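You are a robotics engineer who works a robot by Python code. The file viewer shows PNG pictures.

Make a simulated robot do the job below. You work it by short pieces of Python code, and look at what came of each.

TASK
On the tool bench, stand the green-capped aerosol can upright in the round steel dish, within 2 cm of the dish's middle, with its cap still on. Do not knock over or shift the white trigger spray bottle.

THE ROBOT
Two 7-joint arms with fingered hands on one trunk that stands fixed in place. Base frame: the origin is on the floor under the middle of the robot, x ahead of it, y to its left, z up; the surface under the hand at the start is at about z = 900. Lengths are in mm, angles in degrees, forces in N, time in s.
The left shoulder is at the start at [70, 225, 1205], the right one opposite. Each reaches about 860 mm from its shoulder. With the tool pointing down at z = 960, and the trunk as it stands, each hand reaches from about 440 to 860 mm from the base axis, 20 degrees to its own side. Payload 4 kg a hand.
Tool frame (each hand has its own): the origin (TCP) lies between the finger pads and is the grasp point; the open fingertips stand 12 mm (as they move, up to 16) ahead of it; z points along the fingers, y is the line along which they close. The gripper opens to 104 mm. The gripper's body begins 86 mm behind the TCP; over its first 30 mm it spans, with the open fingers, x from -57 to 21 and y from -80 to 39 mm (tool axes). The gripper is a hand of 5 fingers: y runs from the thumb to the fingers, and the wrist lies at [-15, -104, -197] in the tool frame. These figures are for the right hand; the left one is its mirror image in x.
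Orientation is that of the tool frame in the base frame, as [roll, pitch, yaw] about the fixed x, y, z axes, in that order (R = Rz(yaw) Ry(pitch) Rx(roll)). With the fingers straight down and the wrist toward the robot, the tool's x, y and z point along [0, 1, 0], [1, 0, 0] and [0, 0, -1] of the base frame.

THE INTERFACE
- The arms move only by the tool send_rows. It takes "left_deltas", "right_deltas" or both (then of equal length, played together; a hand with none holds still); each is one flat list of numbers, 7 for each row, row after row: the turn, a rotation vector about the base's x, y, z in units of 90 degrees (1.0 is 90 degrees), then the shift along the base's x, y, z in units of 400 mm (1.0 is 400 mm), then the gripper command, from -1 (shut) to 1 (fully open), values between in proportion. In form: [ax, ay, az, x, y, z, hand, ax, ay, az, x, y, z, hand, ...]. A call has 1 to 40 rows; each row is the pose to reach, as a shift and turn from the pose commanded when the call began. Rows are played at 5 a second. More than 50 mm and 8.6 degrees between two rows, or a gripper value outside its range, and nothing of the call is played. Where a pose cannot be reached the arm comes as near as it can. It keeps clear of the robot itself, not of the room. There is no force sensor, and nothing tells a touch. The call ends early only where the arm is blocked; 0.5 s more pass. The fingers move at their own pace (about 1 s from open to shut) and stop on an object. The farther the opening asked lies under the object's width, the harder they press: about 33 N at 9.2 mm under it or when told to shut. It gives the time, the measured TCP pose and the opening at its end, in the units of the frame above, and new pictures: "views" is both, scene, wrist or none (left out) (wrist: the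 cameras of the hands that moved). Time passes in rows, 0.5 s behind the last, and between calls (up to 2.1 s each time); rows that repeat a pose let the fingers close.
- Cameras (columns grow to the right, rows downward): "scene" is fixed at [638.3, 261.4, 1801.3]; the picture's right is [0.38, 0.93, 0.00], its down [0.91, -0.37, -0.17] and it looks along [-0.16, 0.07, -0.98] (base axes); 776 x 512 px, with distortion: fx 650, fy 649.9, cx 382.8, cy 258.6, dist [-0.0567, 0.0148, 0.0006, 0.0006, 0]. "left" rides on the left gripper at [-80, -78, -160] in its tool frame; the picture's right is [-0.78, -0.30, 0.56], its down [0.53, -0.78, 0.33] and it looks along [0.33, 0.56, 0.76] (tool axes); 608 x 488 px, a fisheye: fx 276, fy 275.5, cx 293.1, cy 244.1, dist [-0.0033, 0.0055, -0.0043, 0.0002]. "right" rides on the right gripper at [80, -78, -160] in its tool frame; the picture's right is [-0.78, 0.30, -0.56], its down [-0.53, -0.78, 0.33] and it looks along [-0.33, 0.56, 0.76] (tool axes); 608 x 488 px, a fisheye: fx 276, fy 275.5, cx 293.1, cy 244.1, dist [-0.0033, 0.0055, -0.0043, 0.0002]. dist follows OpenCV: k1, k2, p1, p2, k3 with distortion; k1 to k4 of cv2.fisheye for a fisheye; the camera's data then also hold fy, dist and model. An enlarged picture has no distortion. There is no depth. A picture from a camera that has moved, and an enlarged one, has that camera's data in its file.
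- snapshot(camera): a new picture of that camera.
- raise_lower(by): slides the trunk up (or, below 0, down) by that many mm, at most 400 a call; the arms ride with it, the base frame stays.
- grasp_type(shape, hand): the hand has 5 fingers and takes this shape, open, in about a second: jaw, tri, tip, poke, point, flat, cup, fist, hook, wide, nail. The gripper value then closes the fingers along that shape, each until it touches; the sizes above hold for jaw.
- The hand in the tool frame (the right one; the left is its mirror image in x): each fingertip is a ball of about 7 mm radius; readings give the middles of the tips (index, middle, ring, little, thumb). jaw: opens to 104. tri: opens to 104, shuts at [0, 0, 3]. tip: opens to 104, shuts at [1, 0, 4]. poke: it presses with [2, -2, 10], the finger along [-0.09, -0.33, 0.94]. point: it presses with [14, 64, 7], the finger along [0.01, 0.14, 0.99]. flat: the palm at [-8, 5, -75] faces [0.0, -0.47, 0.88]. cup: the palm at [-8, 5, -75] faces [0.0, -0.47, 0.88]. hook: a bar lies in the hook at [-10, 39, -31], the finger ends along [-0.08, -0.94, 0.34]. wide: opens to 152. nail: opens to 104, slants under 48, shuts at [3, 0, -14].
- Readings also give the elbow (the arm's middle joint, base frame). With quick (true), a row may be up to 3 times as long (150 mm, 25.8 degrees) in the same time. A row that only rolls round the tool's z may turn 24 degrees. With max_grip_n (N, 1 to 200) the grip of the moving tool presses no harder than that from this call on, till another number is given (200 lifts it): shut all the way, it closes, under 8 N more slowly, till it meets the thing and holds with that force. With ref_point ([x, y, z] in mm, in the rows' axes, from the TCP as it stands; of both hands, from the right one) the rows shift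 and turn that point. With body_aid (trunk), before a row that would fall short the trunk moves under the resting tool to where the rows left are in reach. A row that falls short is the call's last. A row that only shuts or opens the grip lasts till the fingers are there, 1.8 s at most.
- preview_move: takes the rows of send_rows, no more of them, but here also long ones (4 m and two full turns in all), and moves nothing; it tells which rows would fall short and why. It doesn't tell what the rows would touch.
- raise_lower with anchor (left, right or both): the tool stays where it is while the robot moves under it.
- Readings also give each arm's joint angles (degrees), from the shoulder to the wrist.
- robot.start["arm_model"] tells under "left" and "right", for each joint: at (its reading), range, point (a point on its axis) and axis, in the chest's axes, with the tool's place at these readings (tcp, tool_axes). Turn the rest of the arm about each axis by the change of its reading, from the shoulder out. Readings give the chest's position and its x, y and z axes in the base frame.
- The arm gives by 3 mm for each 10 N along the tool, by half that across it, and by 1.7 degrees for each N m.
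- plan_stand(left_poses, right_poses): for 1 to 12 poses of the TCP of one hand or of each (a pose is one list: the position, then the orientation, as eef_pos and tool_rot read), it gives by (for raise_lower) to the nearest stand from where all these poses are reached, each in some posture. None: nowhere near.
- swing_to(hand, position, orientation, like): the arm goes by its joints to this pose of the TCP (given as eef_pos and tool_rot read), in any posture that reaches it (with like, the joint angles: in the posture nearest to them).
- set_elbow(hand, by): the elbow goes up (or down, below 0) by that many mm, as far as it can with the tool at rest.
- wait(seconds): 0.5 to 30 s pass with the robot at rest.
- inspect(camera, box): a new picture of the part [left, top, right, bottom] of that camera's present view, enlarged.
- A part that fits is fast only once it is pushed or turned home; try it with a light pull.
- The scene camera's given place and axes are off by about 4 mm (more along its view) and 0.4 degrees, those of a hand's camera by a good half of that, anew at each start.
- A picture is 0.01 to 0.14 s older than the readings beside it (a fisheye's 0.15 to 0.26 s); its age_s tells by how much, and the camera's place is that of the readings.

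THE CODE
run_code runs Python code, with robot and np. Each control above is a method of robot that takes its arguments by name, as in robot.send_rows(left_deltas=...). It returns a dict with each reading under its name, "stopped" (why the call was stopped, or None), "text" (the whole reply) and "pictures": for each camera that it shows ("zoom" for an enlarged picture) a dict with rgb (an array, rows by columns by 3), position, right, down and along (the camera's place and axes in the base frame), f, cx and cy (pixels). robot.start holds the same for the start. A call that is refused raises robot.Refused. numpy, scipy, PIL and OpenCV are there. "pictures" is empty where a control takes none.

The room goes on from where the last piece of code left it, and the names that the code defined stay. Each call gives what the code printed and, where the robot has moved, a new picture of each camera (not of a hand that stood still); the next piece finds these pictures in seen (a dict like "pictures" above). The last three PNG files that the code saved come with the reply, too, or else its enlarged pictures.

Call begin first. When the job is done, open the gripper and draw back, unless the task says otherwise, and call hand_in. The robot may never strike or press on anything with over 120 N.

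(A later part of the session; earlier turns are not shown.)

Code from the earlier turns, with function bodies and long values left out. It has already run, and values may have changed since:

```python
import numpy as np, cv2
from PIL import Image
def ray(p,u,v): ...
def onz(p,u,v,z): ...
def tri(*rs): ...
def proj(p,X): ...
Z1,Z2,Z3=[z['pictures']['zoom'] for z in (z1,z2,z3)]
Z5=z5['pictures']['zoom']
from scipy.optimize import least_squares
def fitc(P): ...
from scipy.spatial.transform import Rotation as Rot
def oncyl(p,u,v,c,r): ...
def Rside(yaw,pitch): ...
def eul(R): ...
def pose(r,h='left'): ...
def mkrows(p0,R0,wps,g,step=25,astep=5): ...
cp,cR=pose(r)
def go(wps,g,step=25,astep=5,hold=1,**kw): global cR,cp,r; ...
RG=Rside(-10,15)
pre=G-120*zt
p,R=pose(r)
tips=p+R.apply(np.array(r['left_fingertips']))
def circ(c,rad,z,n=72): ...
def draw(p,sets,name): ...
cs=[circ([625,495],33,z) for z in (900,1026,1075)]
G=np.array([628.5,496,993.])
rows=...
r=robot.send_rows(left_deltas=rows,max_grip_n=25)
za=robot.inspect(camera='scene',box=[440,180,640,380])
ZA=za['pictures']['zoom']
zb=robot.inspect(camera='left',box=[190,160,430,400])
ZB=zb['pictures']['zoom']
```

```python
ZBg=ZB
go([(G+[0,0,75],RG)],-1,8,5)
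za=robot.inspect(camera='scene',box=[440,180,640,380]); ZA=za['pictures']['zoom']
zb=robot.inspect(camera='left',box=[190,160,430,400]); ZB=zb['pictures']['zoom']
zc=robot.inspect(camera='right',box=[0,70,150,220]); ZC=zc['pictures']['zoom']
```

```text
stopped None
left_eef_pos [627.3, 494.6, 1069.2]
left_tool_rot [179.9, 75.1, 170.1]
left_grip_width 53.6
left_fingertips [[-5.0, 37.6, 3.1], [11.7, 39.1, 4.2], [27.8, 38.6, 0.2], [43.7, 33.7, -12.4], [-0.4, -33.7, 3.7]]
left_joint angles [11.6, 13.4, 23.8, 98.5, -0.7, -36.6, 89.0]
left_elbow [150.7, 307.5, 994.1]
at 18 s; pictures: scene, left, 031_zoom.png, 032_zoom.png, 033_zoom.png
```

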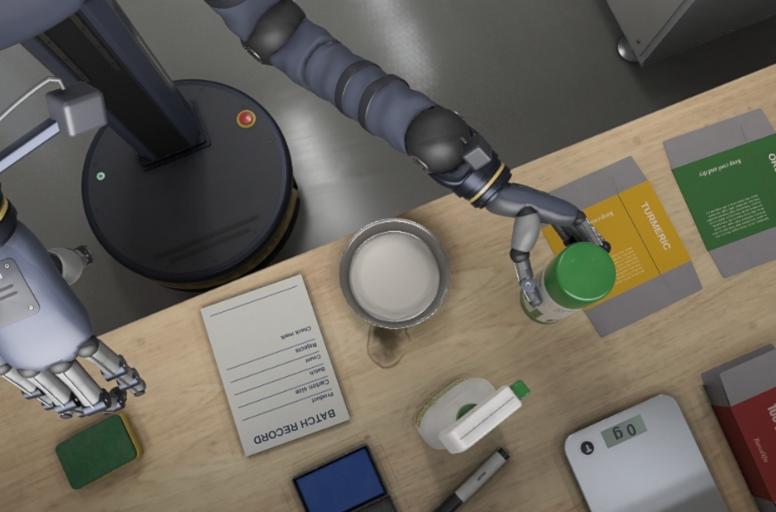

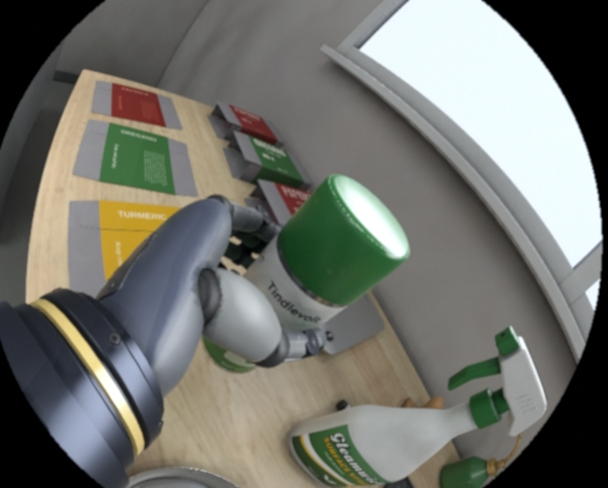

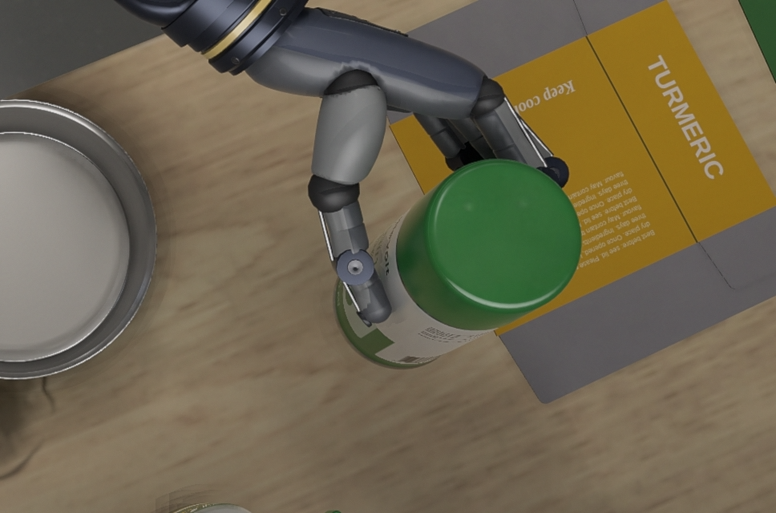

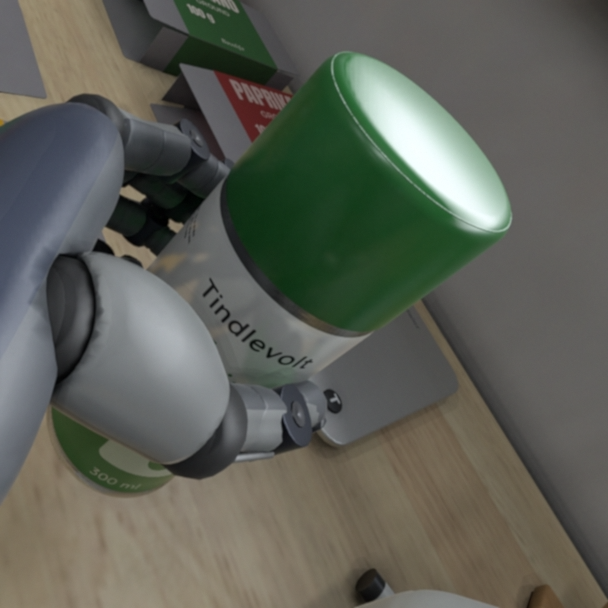

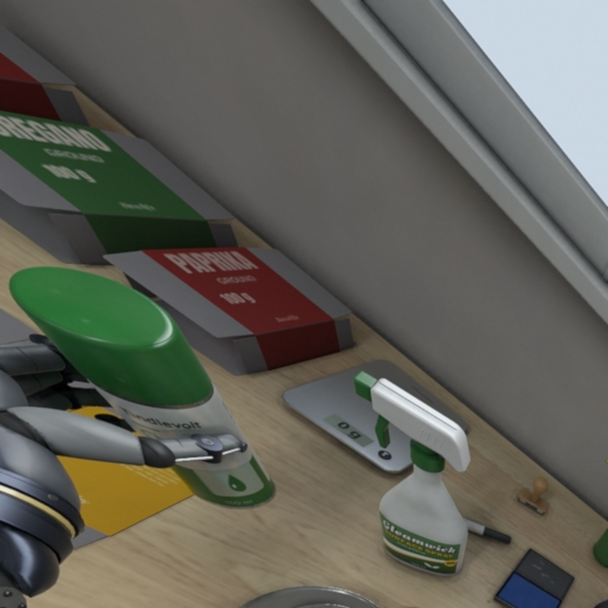

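```python
base=fitc([onz(ZA,u,v,976) for u,v in [(335,300),(340,325),(356,349),(380,363),(405,367)]])
top=fitc([onz(ZA,u,v,1146) for u,v in [(422,230),(445,180),(500,159),(560,182),(582,237),(560,288),(503,312),(445,288)]])
print(base,top)
dish_s=np.array([520.7,326.8])
d=dish_s-base[0][:2]; print(d)
H=G+[0,0,75]; D=H+[d[0],d[1],0]
go([(H+[-70,-30,0],RG),(D,RG)],-1,12,5,hold=2)
za=robot.inspect(camera='scene',box=[310,180,490,360]); ZA=za['pictures']['zoom']
zb=robot.inspect(camera='left',box=[150,200,400,450]); ZB=zb['pictures']['zoom']
zc=robot.inspect(camera='right',box=[0,150,150,300]); ZC=zc['pictures']['zoom']
```

```text
(array([630.8, 488.7,  32.1]), np.float64(0.14709701844382295)) (array([622.8, 491.8,  31.6]), np.float64(0.9352832623488574))
[-110.1 -161.9]
stopped None
left_eef_pos [518.8, 333.1, 1068.1]
left_tool_rot [179.9, 75.1, 170.1]
left_grip_width 53.5
left_fingertips [[-6.4, 36.7, 3.9], [11.7, 39.1, 4.2], [26.9, 39.6, 0.1], [43.9, 34.9, -12.0], [0.6, -33.3, 2.6]]
left_joint angles [-11.6, 9.0, 3.2, 128.6, -31.9, -49.4, 118.9]
left_elbow [25.6, 276.5, 981.3]
at 22 s; pictures: scene, left, 036_zoom.png, 037_zoom.png, 038_zoom.png
```

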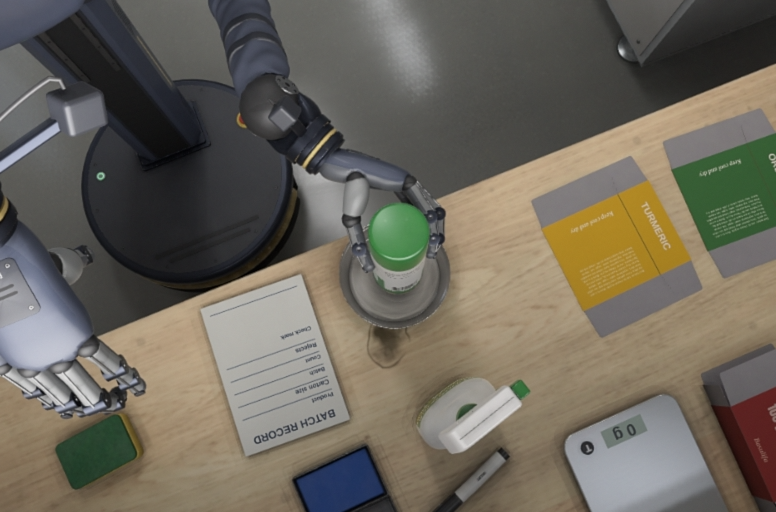

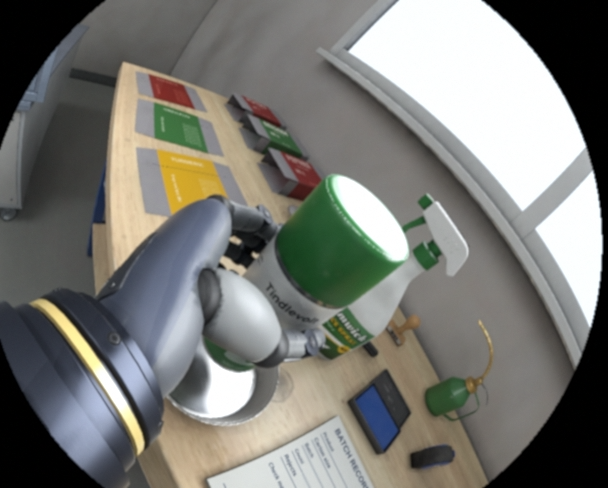

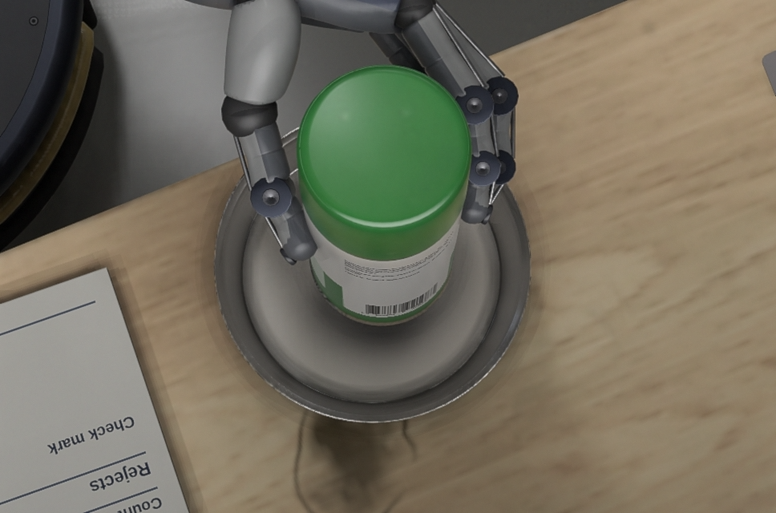

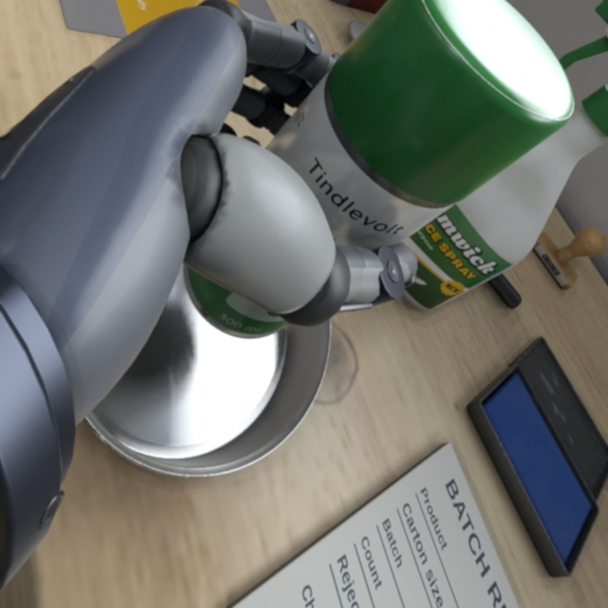

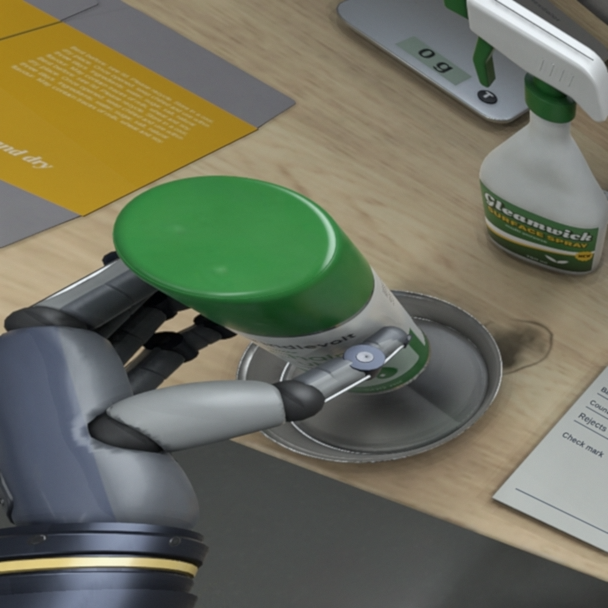

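```python
def fitr(P,rad):
    P=np.array(P)[:,:2]
    return least_squares(lambda x:np.linalg.norm(P-x,axis=1)-rad,P.mean(0)+[-15,0]).x
base=fitc([onz(ZA,u,v,976) for u,v in [(313,272),(326,300),(350,319),(380,326),(410,319),(436,298)]])
top=fitc([onz(ZA,u,v,1145) for u,v in [(298,150),(322,91),(385,66),(447,91),(471,150),(445,205),(385,231),(322,207)]])
print(base,top)
ax=np.array([*(top[0][:2]-base[0][:2]),170.]); ax/=np.linalg.norm(ax)
rv=np.cross(ax,[0,0,1]); print(np.degrees(rv))
dR=Rot.from_rotvec(rv)
RP=dR*RG
# base centre relative to TCP before and after levelling
b0=-93*ax; b1=dR.apply(b0)
shift=dish_s-(base[0][:2]+(b1-b0)[:2]); print(shift)
D2=D+[shift[0],shift[1],0]
go([(D2,RP),([D2[0],D2[1],1008],RP)],-1,8,2,hold=2)
za=robot.inspect(camera='scene',box=[310,180,490,360]); ZA=za['pictures']['zoom']
zb=robot.inspect(camera='left',box=[150,200,400,450]); ZB=zb['pictures']['zoom']
zc=robot.inspect(camera='right',box=[0,150,150,300]); ZC=zc['pictures']['zoom']
```

```text
(array([525.8, 327.5,  31.1]), np.float64(0.1177598929086976)) (array([512.1, 330.7,  31. ]), np.float64(0.5677629109235696))
[ 1.1  4.6 -0. ]
[ 2.4 -2.4]
stopped None
left_eef_pos [520.7, 330.6, 1009.3]
left_tool_rot [179.4, 70.5, 169.4]
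left_grip_width 53.6
left_fingertips [[-6.3, 36.9, 3.6], [11.7, 39.1, 4.2], [27.5, 39.6, -0.7], [41.9, 33.9, -13.2], [-0.3, -33.7, 2.7]]
left_joint angles [-13.5, 13.8, -1.7, 121.9, -37.4, -49.4, 128.2]
left_elbow [13.8, 305.0, 987.3]
at 25 s; pictures: scene, left, 041_zoom.png, 042_zoom.png, 043_zoom.png
```

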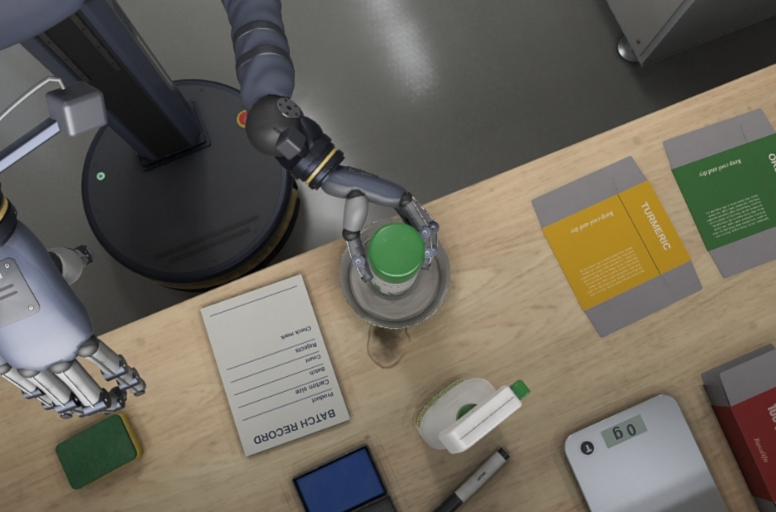

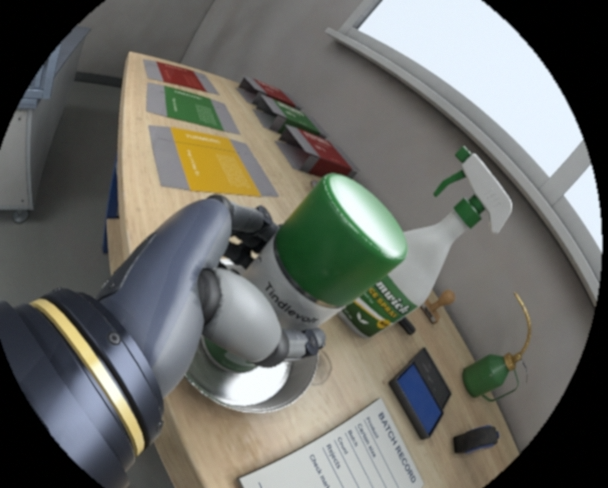

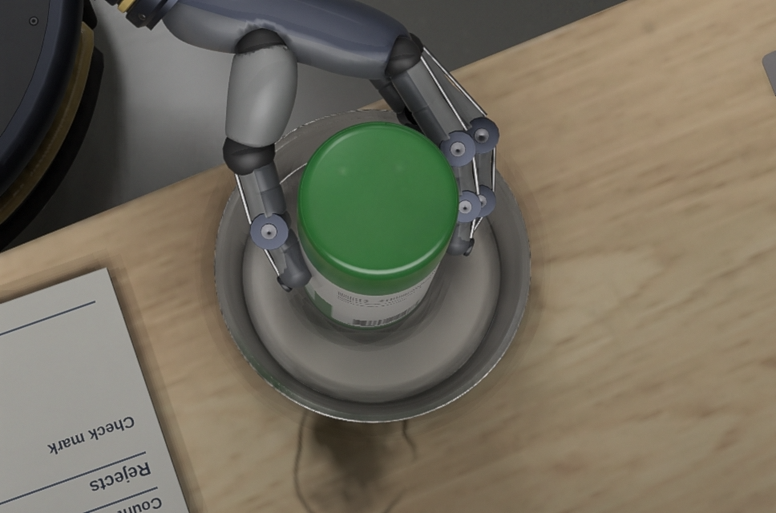

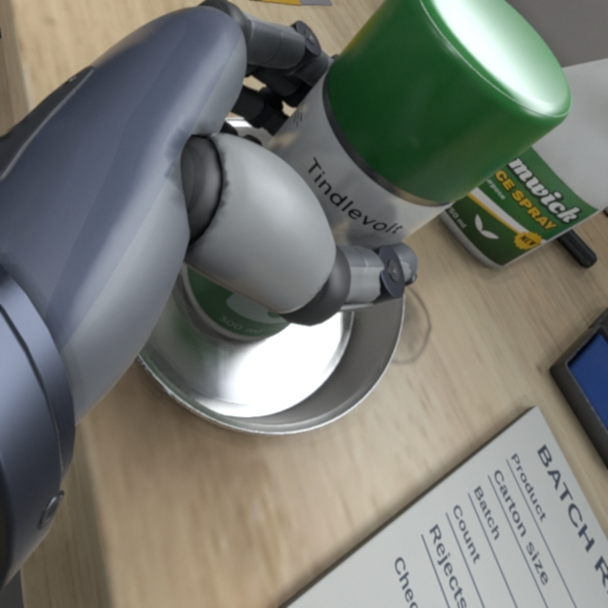

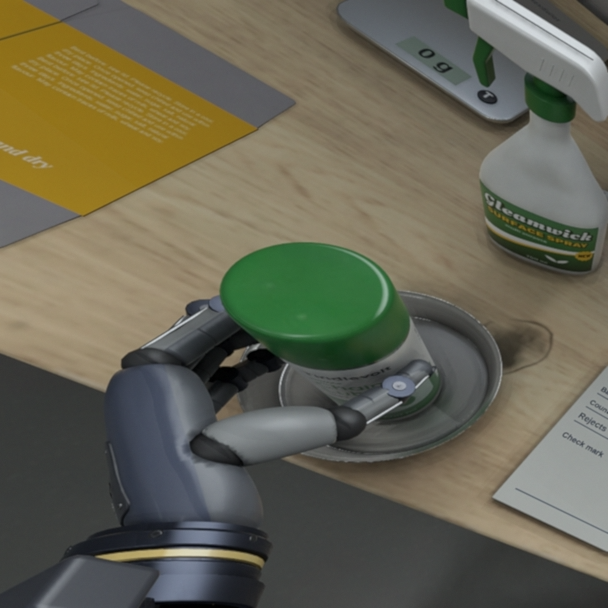

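```python
top=fitc([onz(ZA,u,v,1086) for u,v in [(298,202),(321,146),(379,122),(436,146),(459,202),(436,256),(379,279),(321,256)]]); print(top)
go([([D2[0],D2[1],997],RP)],-1,3,2,hold=1)
a=robot.inspect(camera='left',box=[170,300,330,430])
go([([D2[0],D2[1],993],RP)],-1,1.5,2,hold=1)
b=robot.inspect(camera='left',box=[170,300,330,430])
za=robot.inspect(camera='scene',box=[310,180,490,360]); ZA=za['pictures']['zoom']
```

```text
(array([519.4, 326.8,  31.6]), np.float64(0.23199334214638156))
stopped None
left_eef_pos [519.6, 331.1, 1003.7]
left_tool_rot [177.4, 70.9, 167.3]
left_grip_width 53.2
left_fingertips [[-6.8, 35.3, 3.3], [9.9, 38.8, 4.8], [27.5, 39.6, -0.7], [41.9, 33.9, -13.2], [-2.4, -34.3, 3.6]]
left_joint angles [-13.8, 13.2, -1.4, 120.5, -39.1, -47.2, 129.2]
left_elbow [14.4, 300.6, 989.8]
stopped None
left_eef_pos [520.9, 330.7, 1003.7]
left_tool_rot [177.0, 71.0, 167.0]
left_grip_width 52.1
left_fingertips [[-5.7, 36.6, 4.2], [10.3, 37.9, 3.6], [27.2, 38.8, -1.1], [41.9, 33.9, -13.2], [-2.9, -34.1, 2.6]]
left_joint angles [-13.8, 13.0, -1.3, 120.1, -39.5, -46.7, 129.5]
left_elbow [12.6, 300.4, 987.8]
at 27 s; pictures: scene, left, 046_zoom.png, 048_zoom.png, 049_zoom.png
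```

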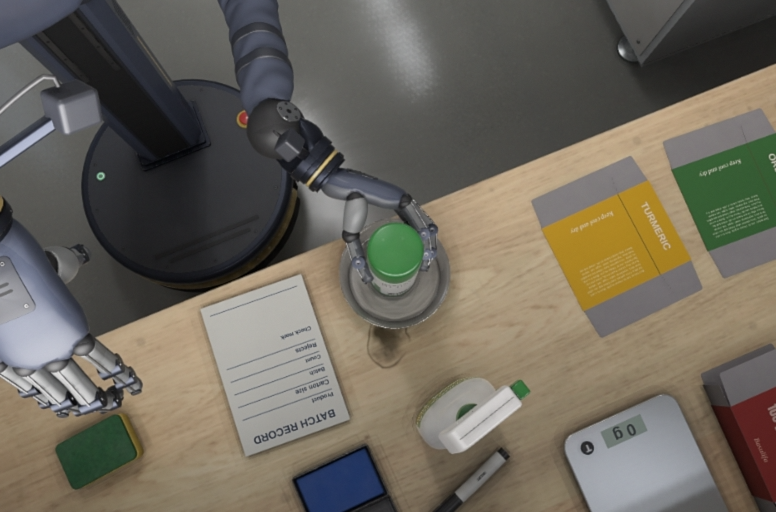

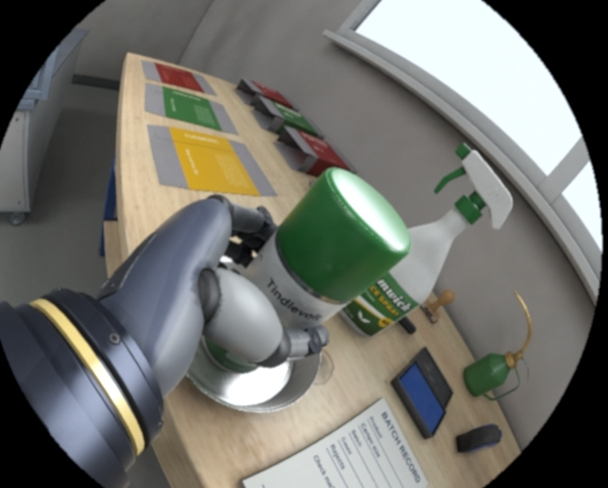

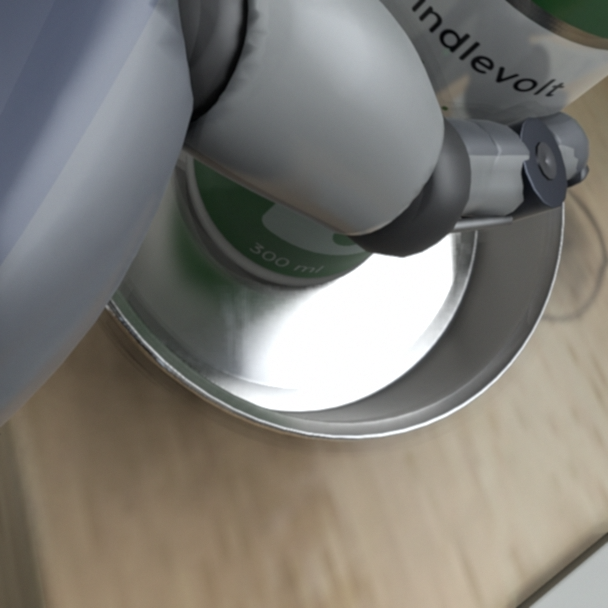

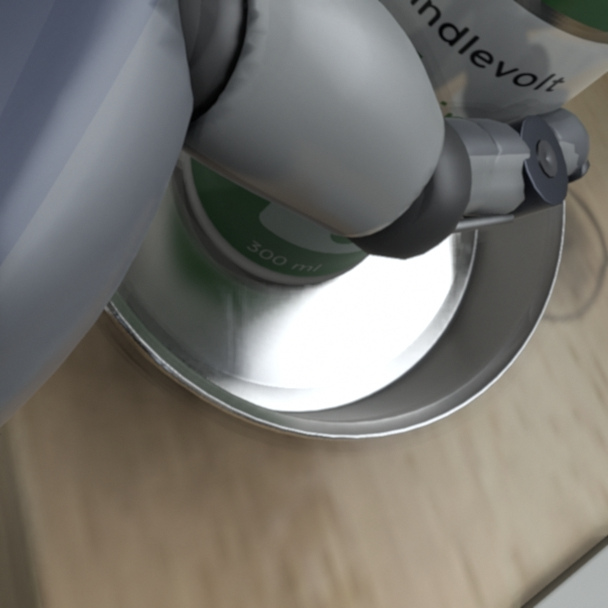

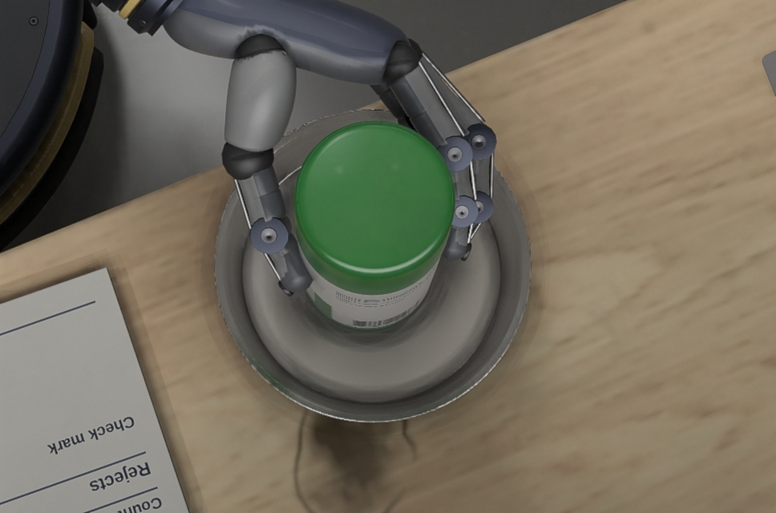

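```python
go([([D2[0],D2[1],1002],RP)],-1,3,2,hold=2)
rows=[]
for g in (-0.2,0,0.1,0.2,0.3,0.4,0.55,0.7,0.85,1,1): rows+=[0,0,0,0,0,0,g]
r=robot.send_rows(left_deltas=rows); print(r['left_eef_pos'],r['left_tool_rot'],r['left_grip_width'],r['left_fingertips'])
za=robot.inspect(camera='scene',box=[310,180,490,360]); ZA=za['pictures']['zoom']
zb=robot.inspect(camera='left',box=[150,200,400,450]); ZB=zb['pictures']['zoom']
```

```text
stopped None
left_eef_pos [521.3, 331.9, 1004.8]
left_tool_rot [179.4, 70.3, 169.4]
left_grip_width 51.6
left_fingertips [[-5.7, 36.6, 4.2], [10.3, 37.9, 3.6], [27.2, 38.8, -1.1], [42.1, 35.8, -11.7], [0.2, -33.7, 2.8]]
left_joint angles [-13.6, 13.8, -1.7, 121.1, -37.8, -48.7, 128.8]
left_elbow [14.3, 302.1, 988.5]
[521.4, 331.2, 1002.7] [179.4, 70.3, 169.4] 103.7 [[-6.8, 58.4, 2.8], [11.0, 59.3, 4.1], [26.8, 59.4, 0.4], [42.1, 53.7, -17.2], [-0.6, -58.8, 1.7]]
at 32 s; pictures: scene, left, 053_zoom.png, 054_zoom.png
```

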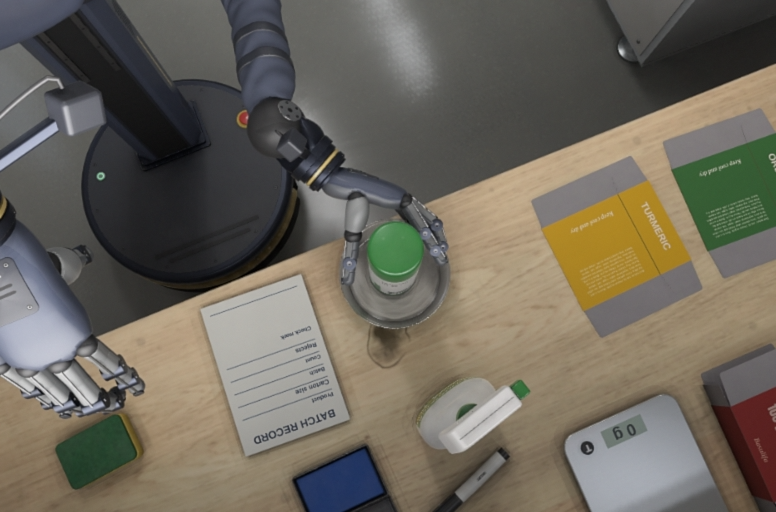

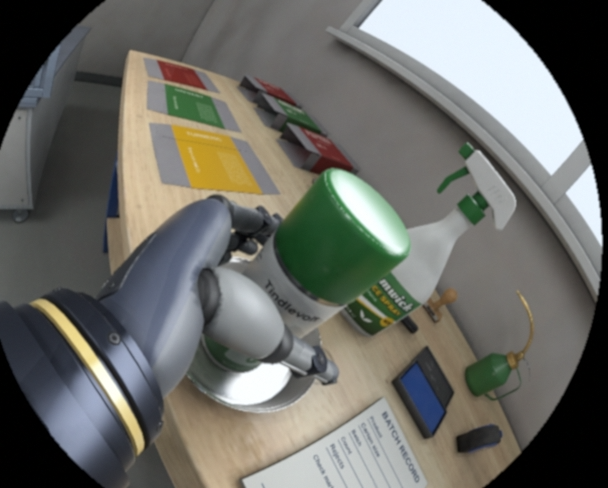

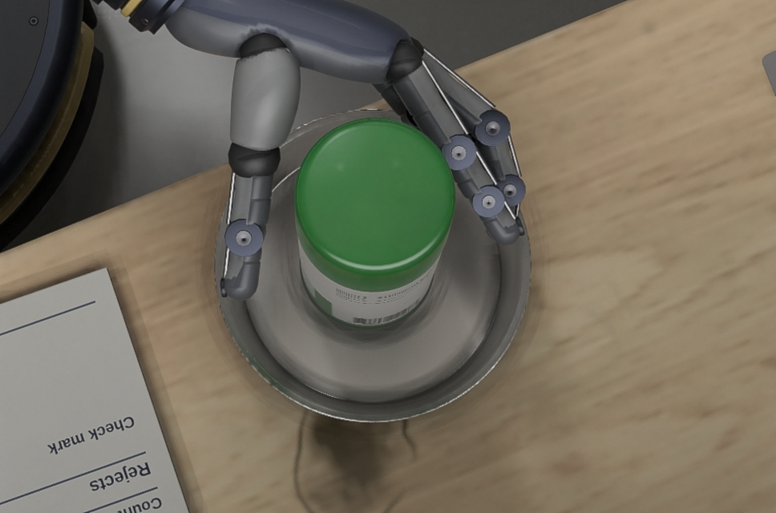

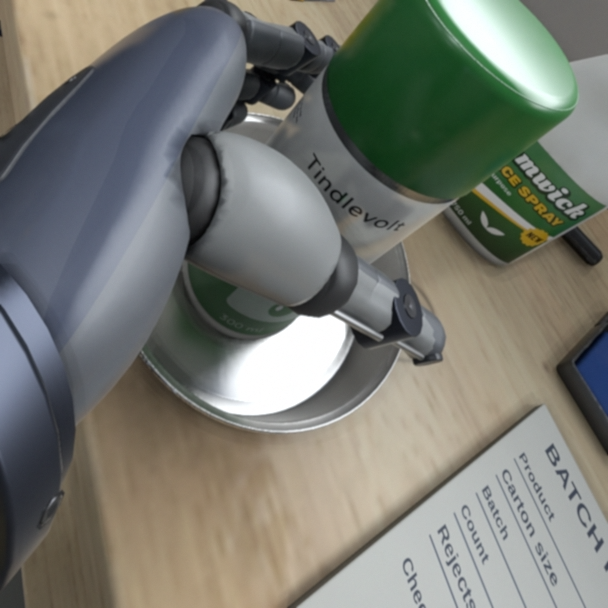

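```python
hz=np.array([np.cos(np.radians(-10)),np.sin(np.radians(-10)),0])
B=cp-80*hz+[0,0,12]
B2=B+[-10,90,20]
pv=robot.preview_move(left_deltas=mkrows(cp,cR,[(B,RP),(B2,RP)],1,10,3)); print(pv['text'])
if 'fall short' not in pv['text'] or 'no row' in pv['text'].lower():
    go([(B,RP)],1,10,3)
```

```text
every row is in reach
left fingertips at the last pose, as now bent (base frame): [[447.0, 492.0, 1040.0], [442.0, 493.0, 1024.0], [433.0, 495.0, 1010.0], [411.0, 493.0, 1002.0], [424.0, 376.0, 1035.0]]
stopped None
left_eef_pos [441.2, 346.2, 1016.6]
left_tool_rot [179.4, 70.3, 169.3]
left_grip_width 103.7
left_fingertips [[-6.8, 58.4, 2.8], [11.0, 59.3, 4.1], [26.8, 59.4, 0.4], [42.1, 53.7, -17.2], [-0.6, -58.8, 1.7]]
left_joint angles [-29.6, 15.0, 3.6, 132.8, -37.9, -45.7, 131.8]
left_elbow [-73.7, 310.5, 1018.5]
at 34 s; pictures: scene, left
```

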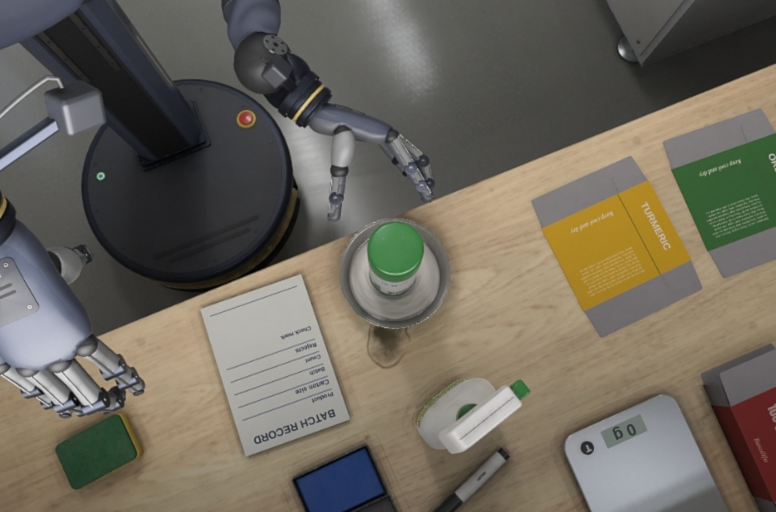

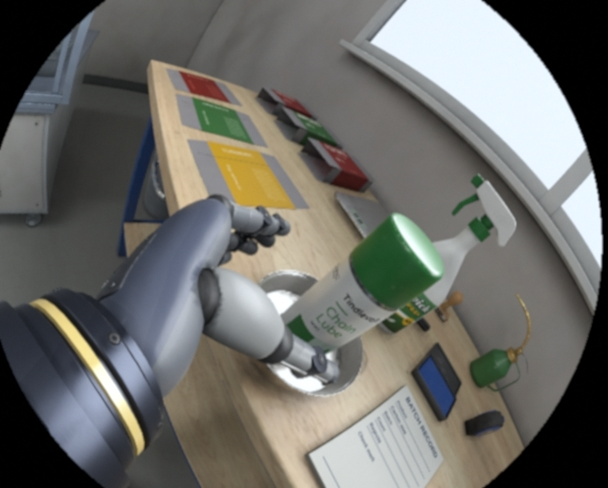

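```python
go([(B2,RP),(B2+[0,50,60],RP)],1,15,3)
robot.wait(seconds=2)
ZA=robot.inspect(camera='scene',box=[320,200,480,380])['pictures']['zoom']
ZS=robot.inspect(camera='scene',box=[400,350,560,480])['pictures']['zoom']
ZC=robot.inspect(camera='right',box=[0,160,150,310])['pictures']['zoom']
Image.fromarray(np.hstack([Z5['rgb'],ZS['rgb']])).save('bottle.png')
Image.fromarray(np.hstack([Z2['rgb'],ZA['rgb']])).save('dish.png')
Image.fromarray(ZC['rgb']).save('side.png')
g=lambda p:cv2.cvtColor(p['rgb'],cv2.COLOR_RGB2GRAY).astype(np.float32)
print('bottle shift px',cv2.phaseCorrelate(g(Z5)[90:420,120:600].copy(),g(ZS)[90:420,120:600].copy()))
im=ZA['rgb'].astype(int); m=((im[...,1]>im[...,0]+35)&(im[...,1]>im[...,2]+25)).astype(np.uint8)
c=max(cv2.findContours(m,cv2.RETR_EXTERNAL,cv2.CHAIN_APPROX_NONE)[0],key=len)[:,0]
up=c[c[:,1]<c[:,1].min()+80]
print('cap centre',fitc([onz(ZA,u,v,1080) for u,v in up]),'dish',dish_s)
```

```text
stopped None
left_eef_pos [427.7, 487.8, 1096.2]
left_tool_rot [179.7, 70.3, 169.6]
left_grip_width 103.7
left_fingertips [[-6.8, 58.4, 2.8], [11.0, 59.3, 4.1], [26.8, 59.4, 0.4], [42.1, 53.7, -17.2], [-0.6, -58.8, 1.7]]
left_joint angles [-42.0, 39.3, 32.6, 133.3, -5.3, -43.8, 135.1]
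left_elbow [-83.0, 444.9, 1108.5]
bottle shift px ((-0.007991376529588479, -0.001926848104488954), 0.946821915794302)
cap centre (array([516.1, 326.5,  31.3]), np.float64(0.27737319682996997)) dish [520.7 326.8]
at 39 s; pictures: scene, left, bottle.png, dish.png, side.png
```

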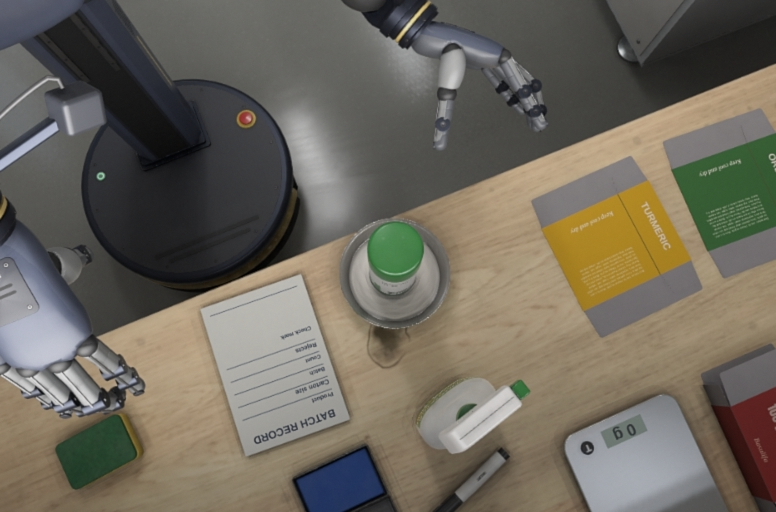

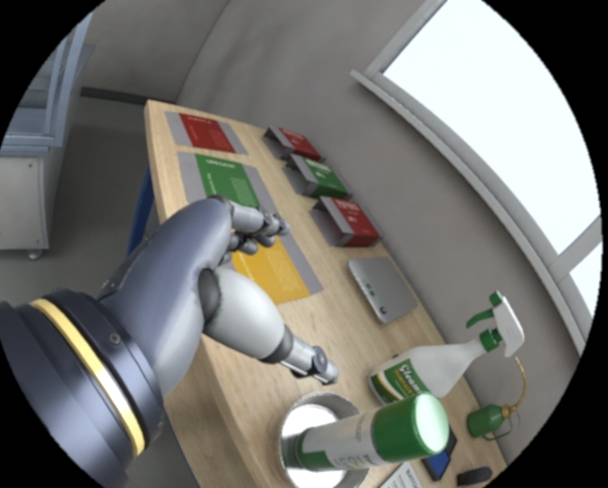

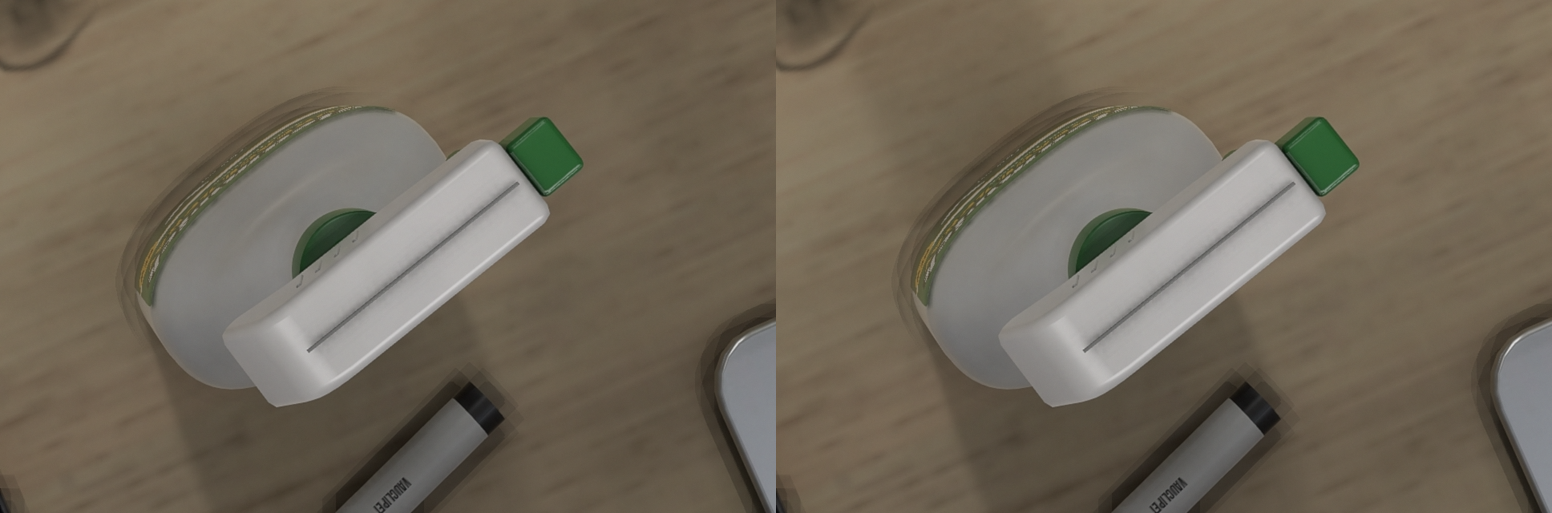

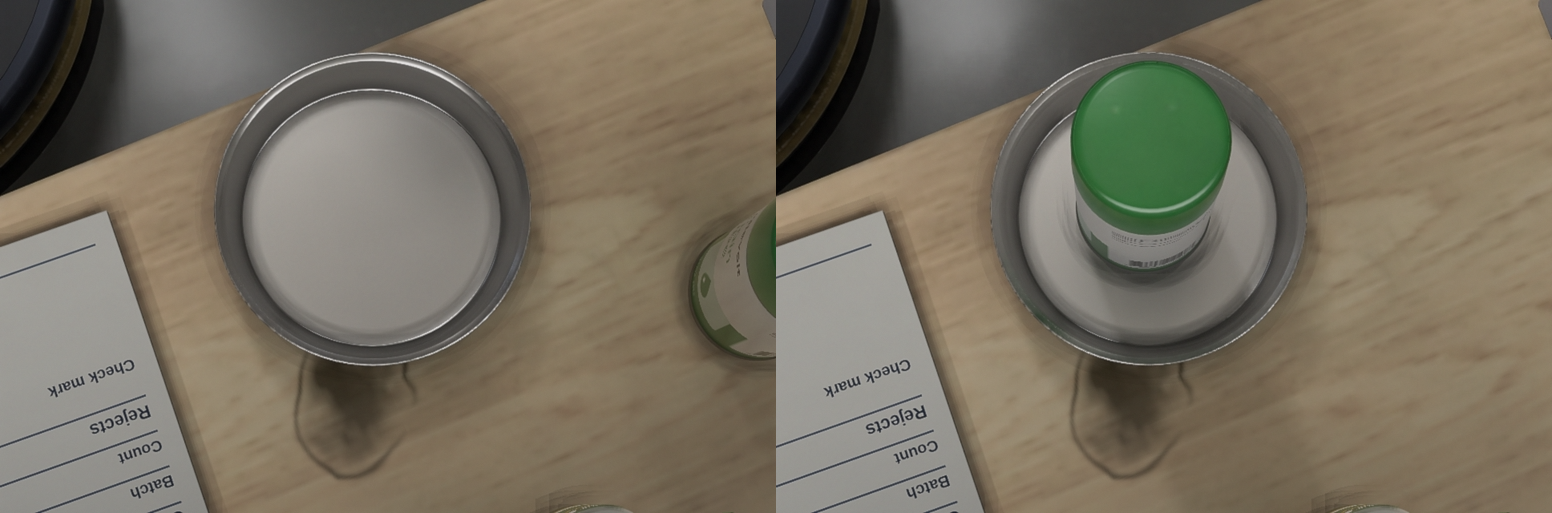

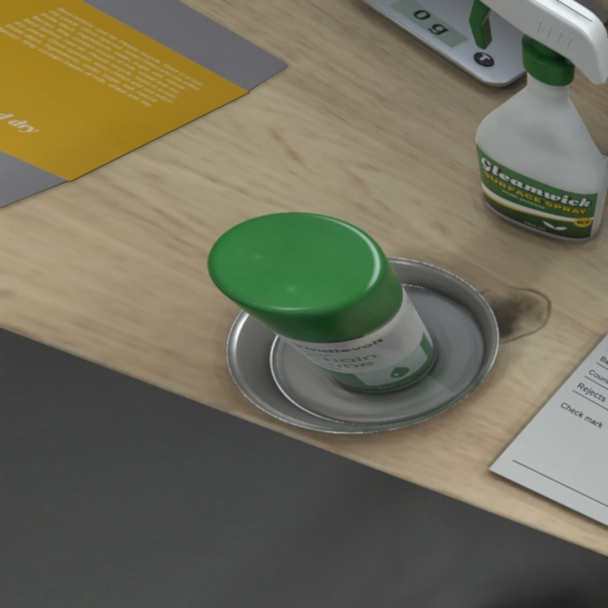

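Request:
hand_in()

```text
Handed in.
```

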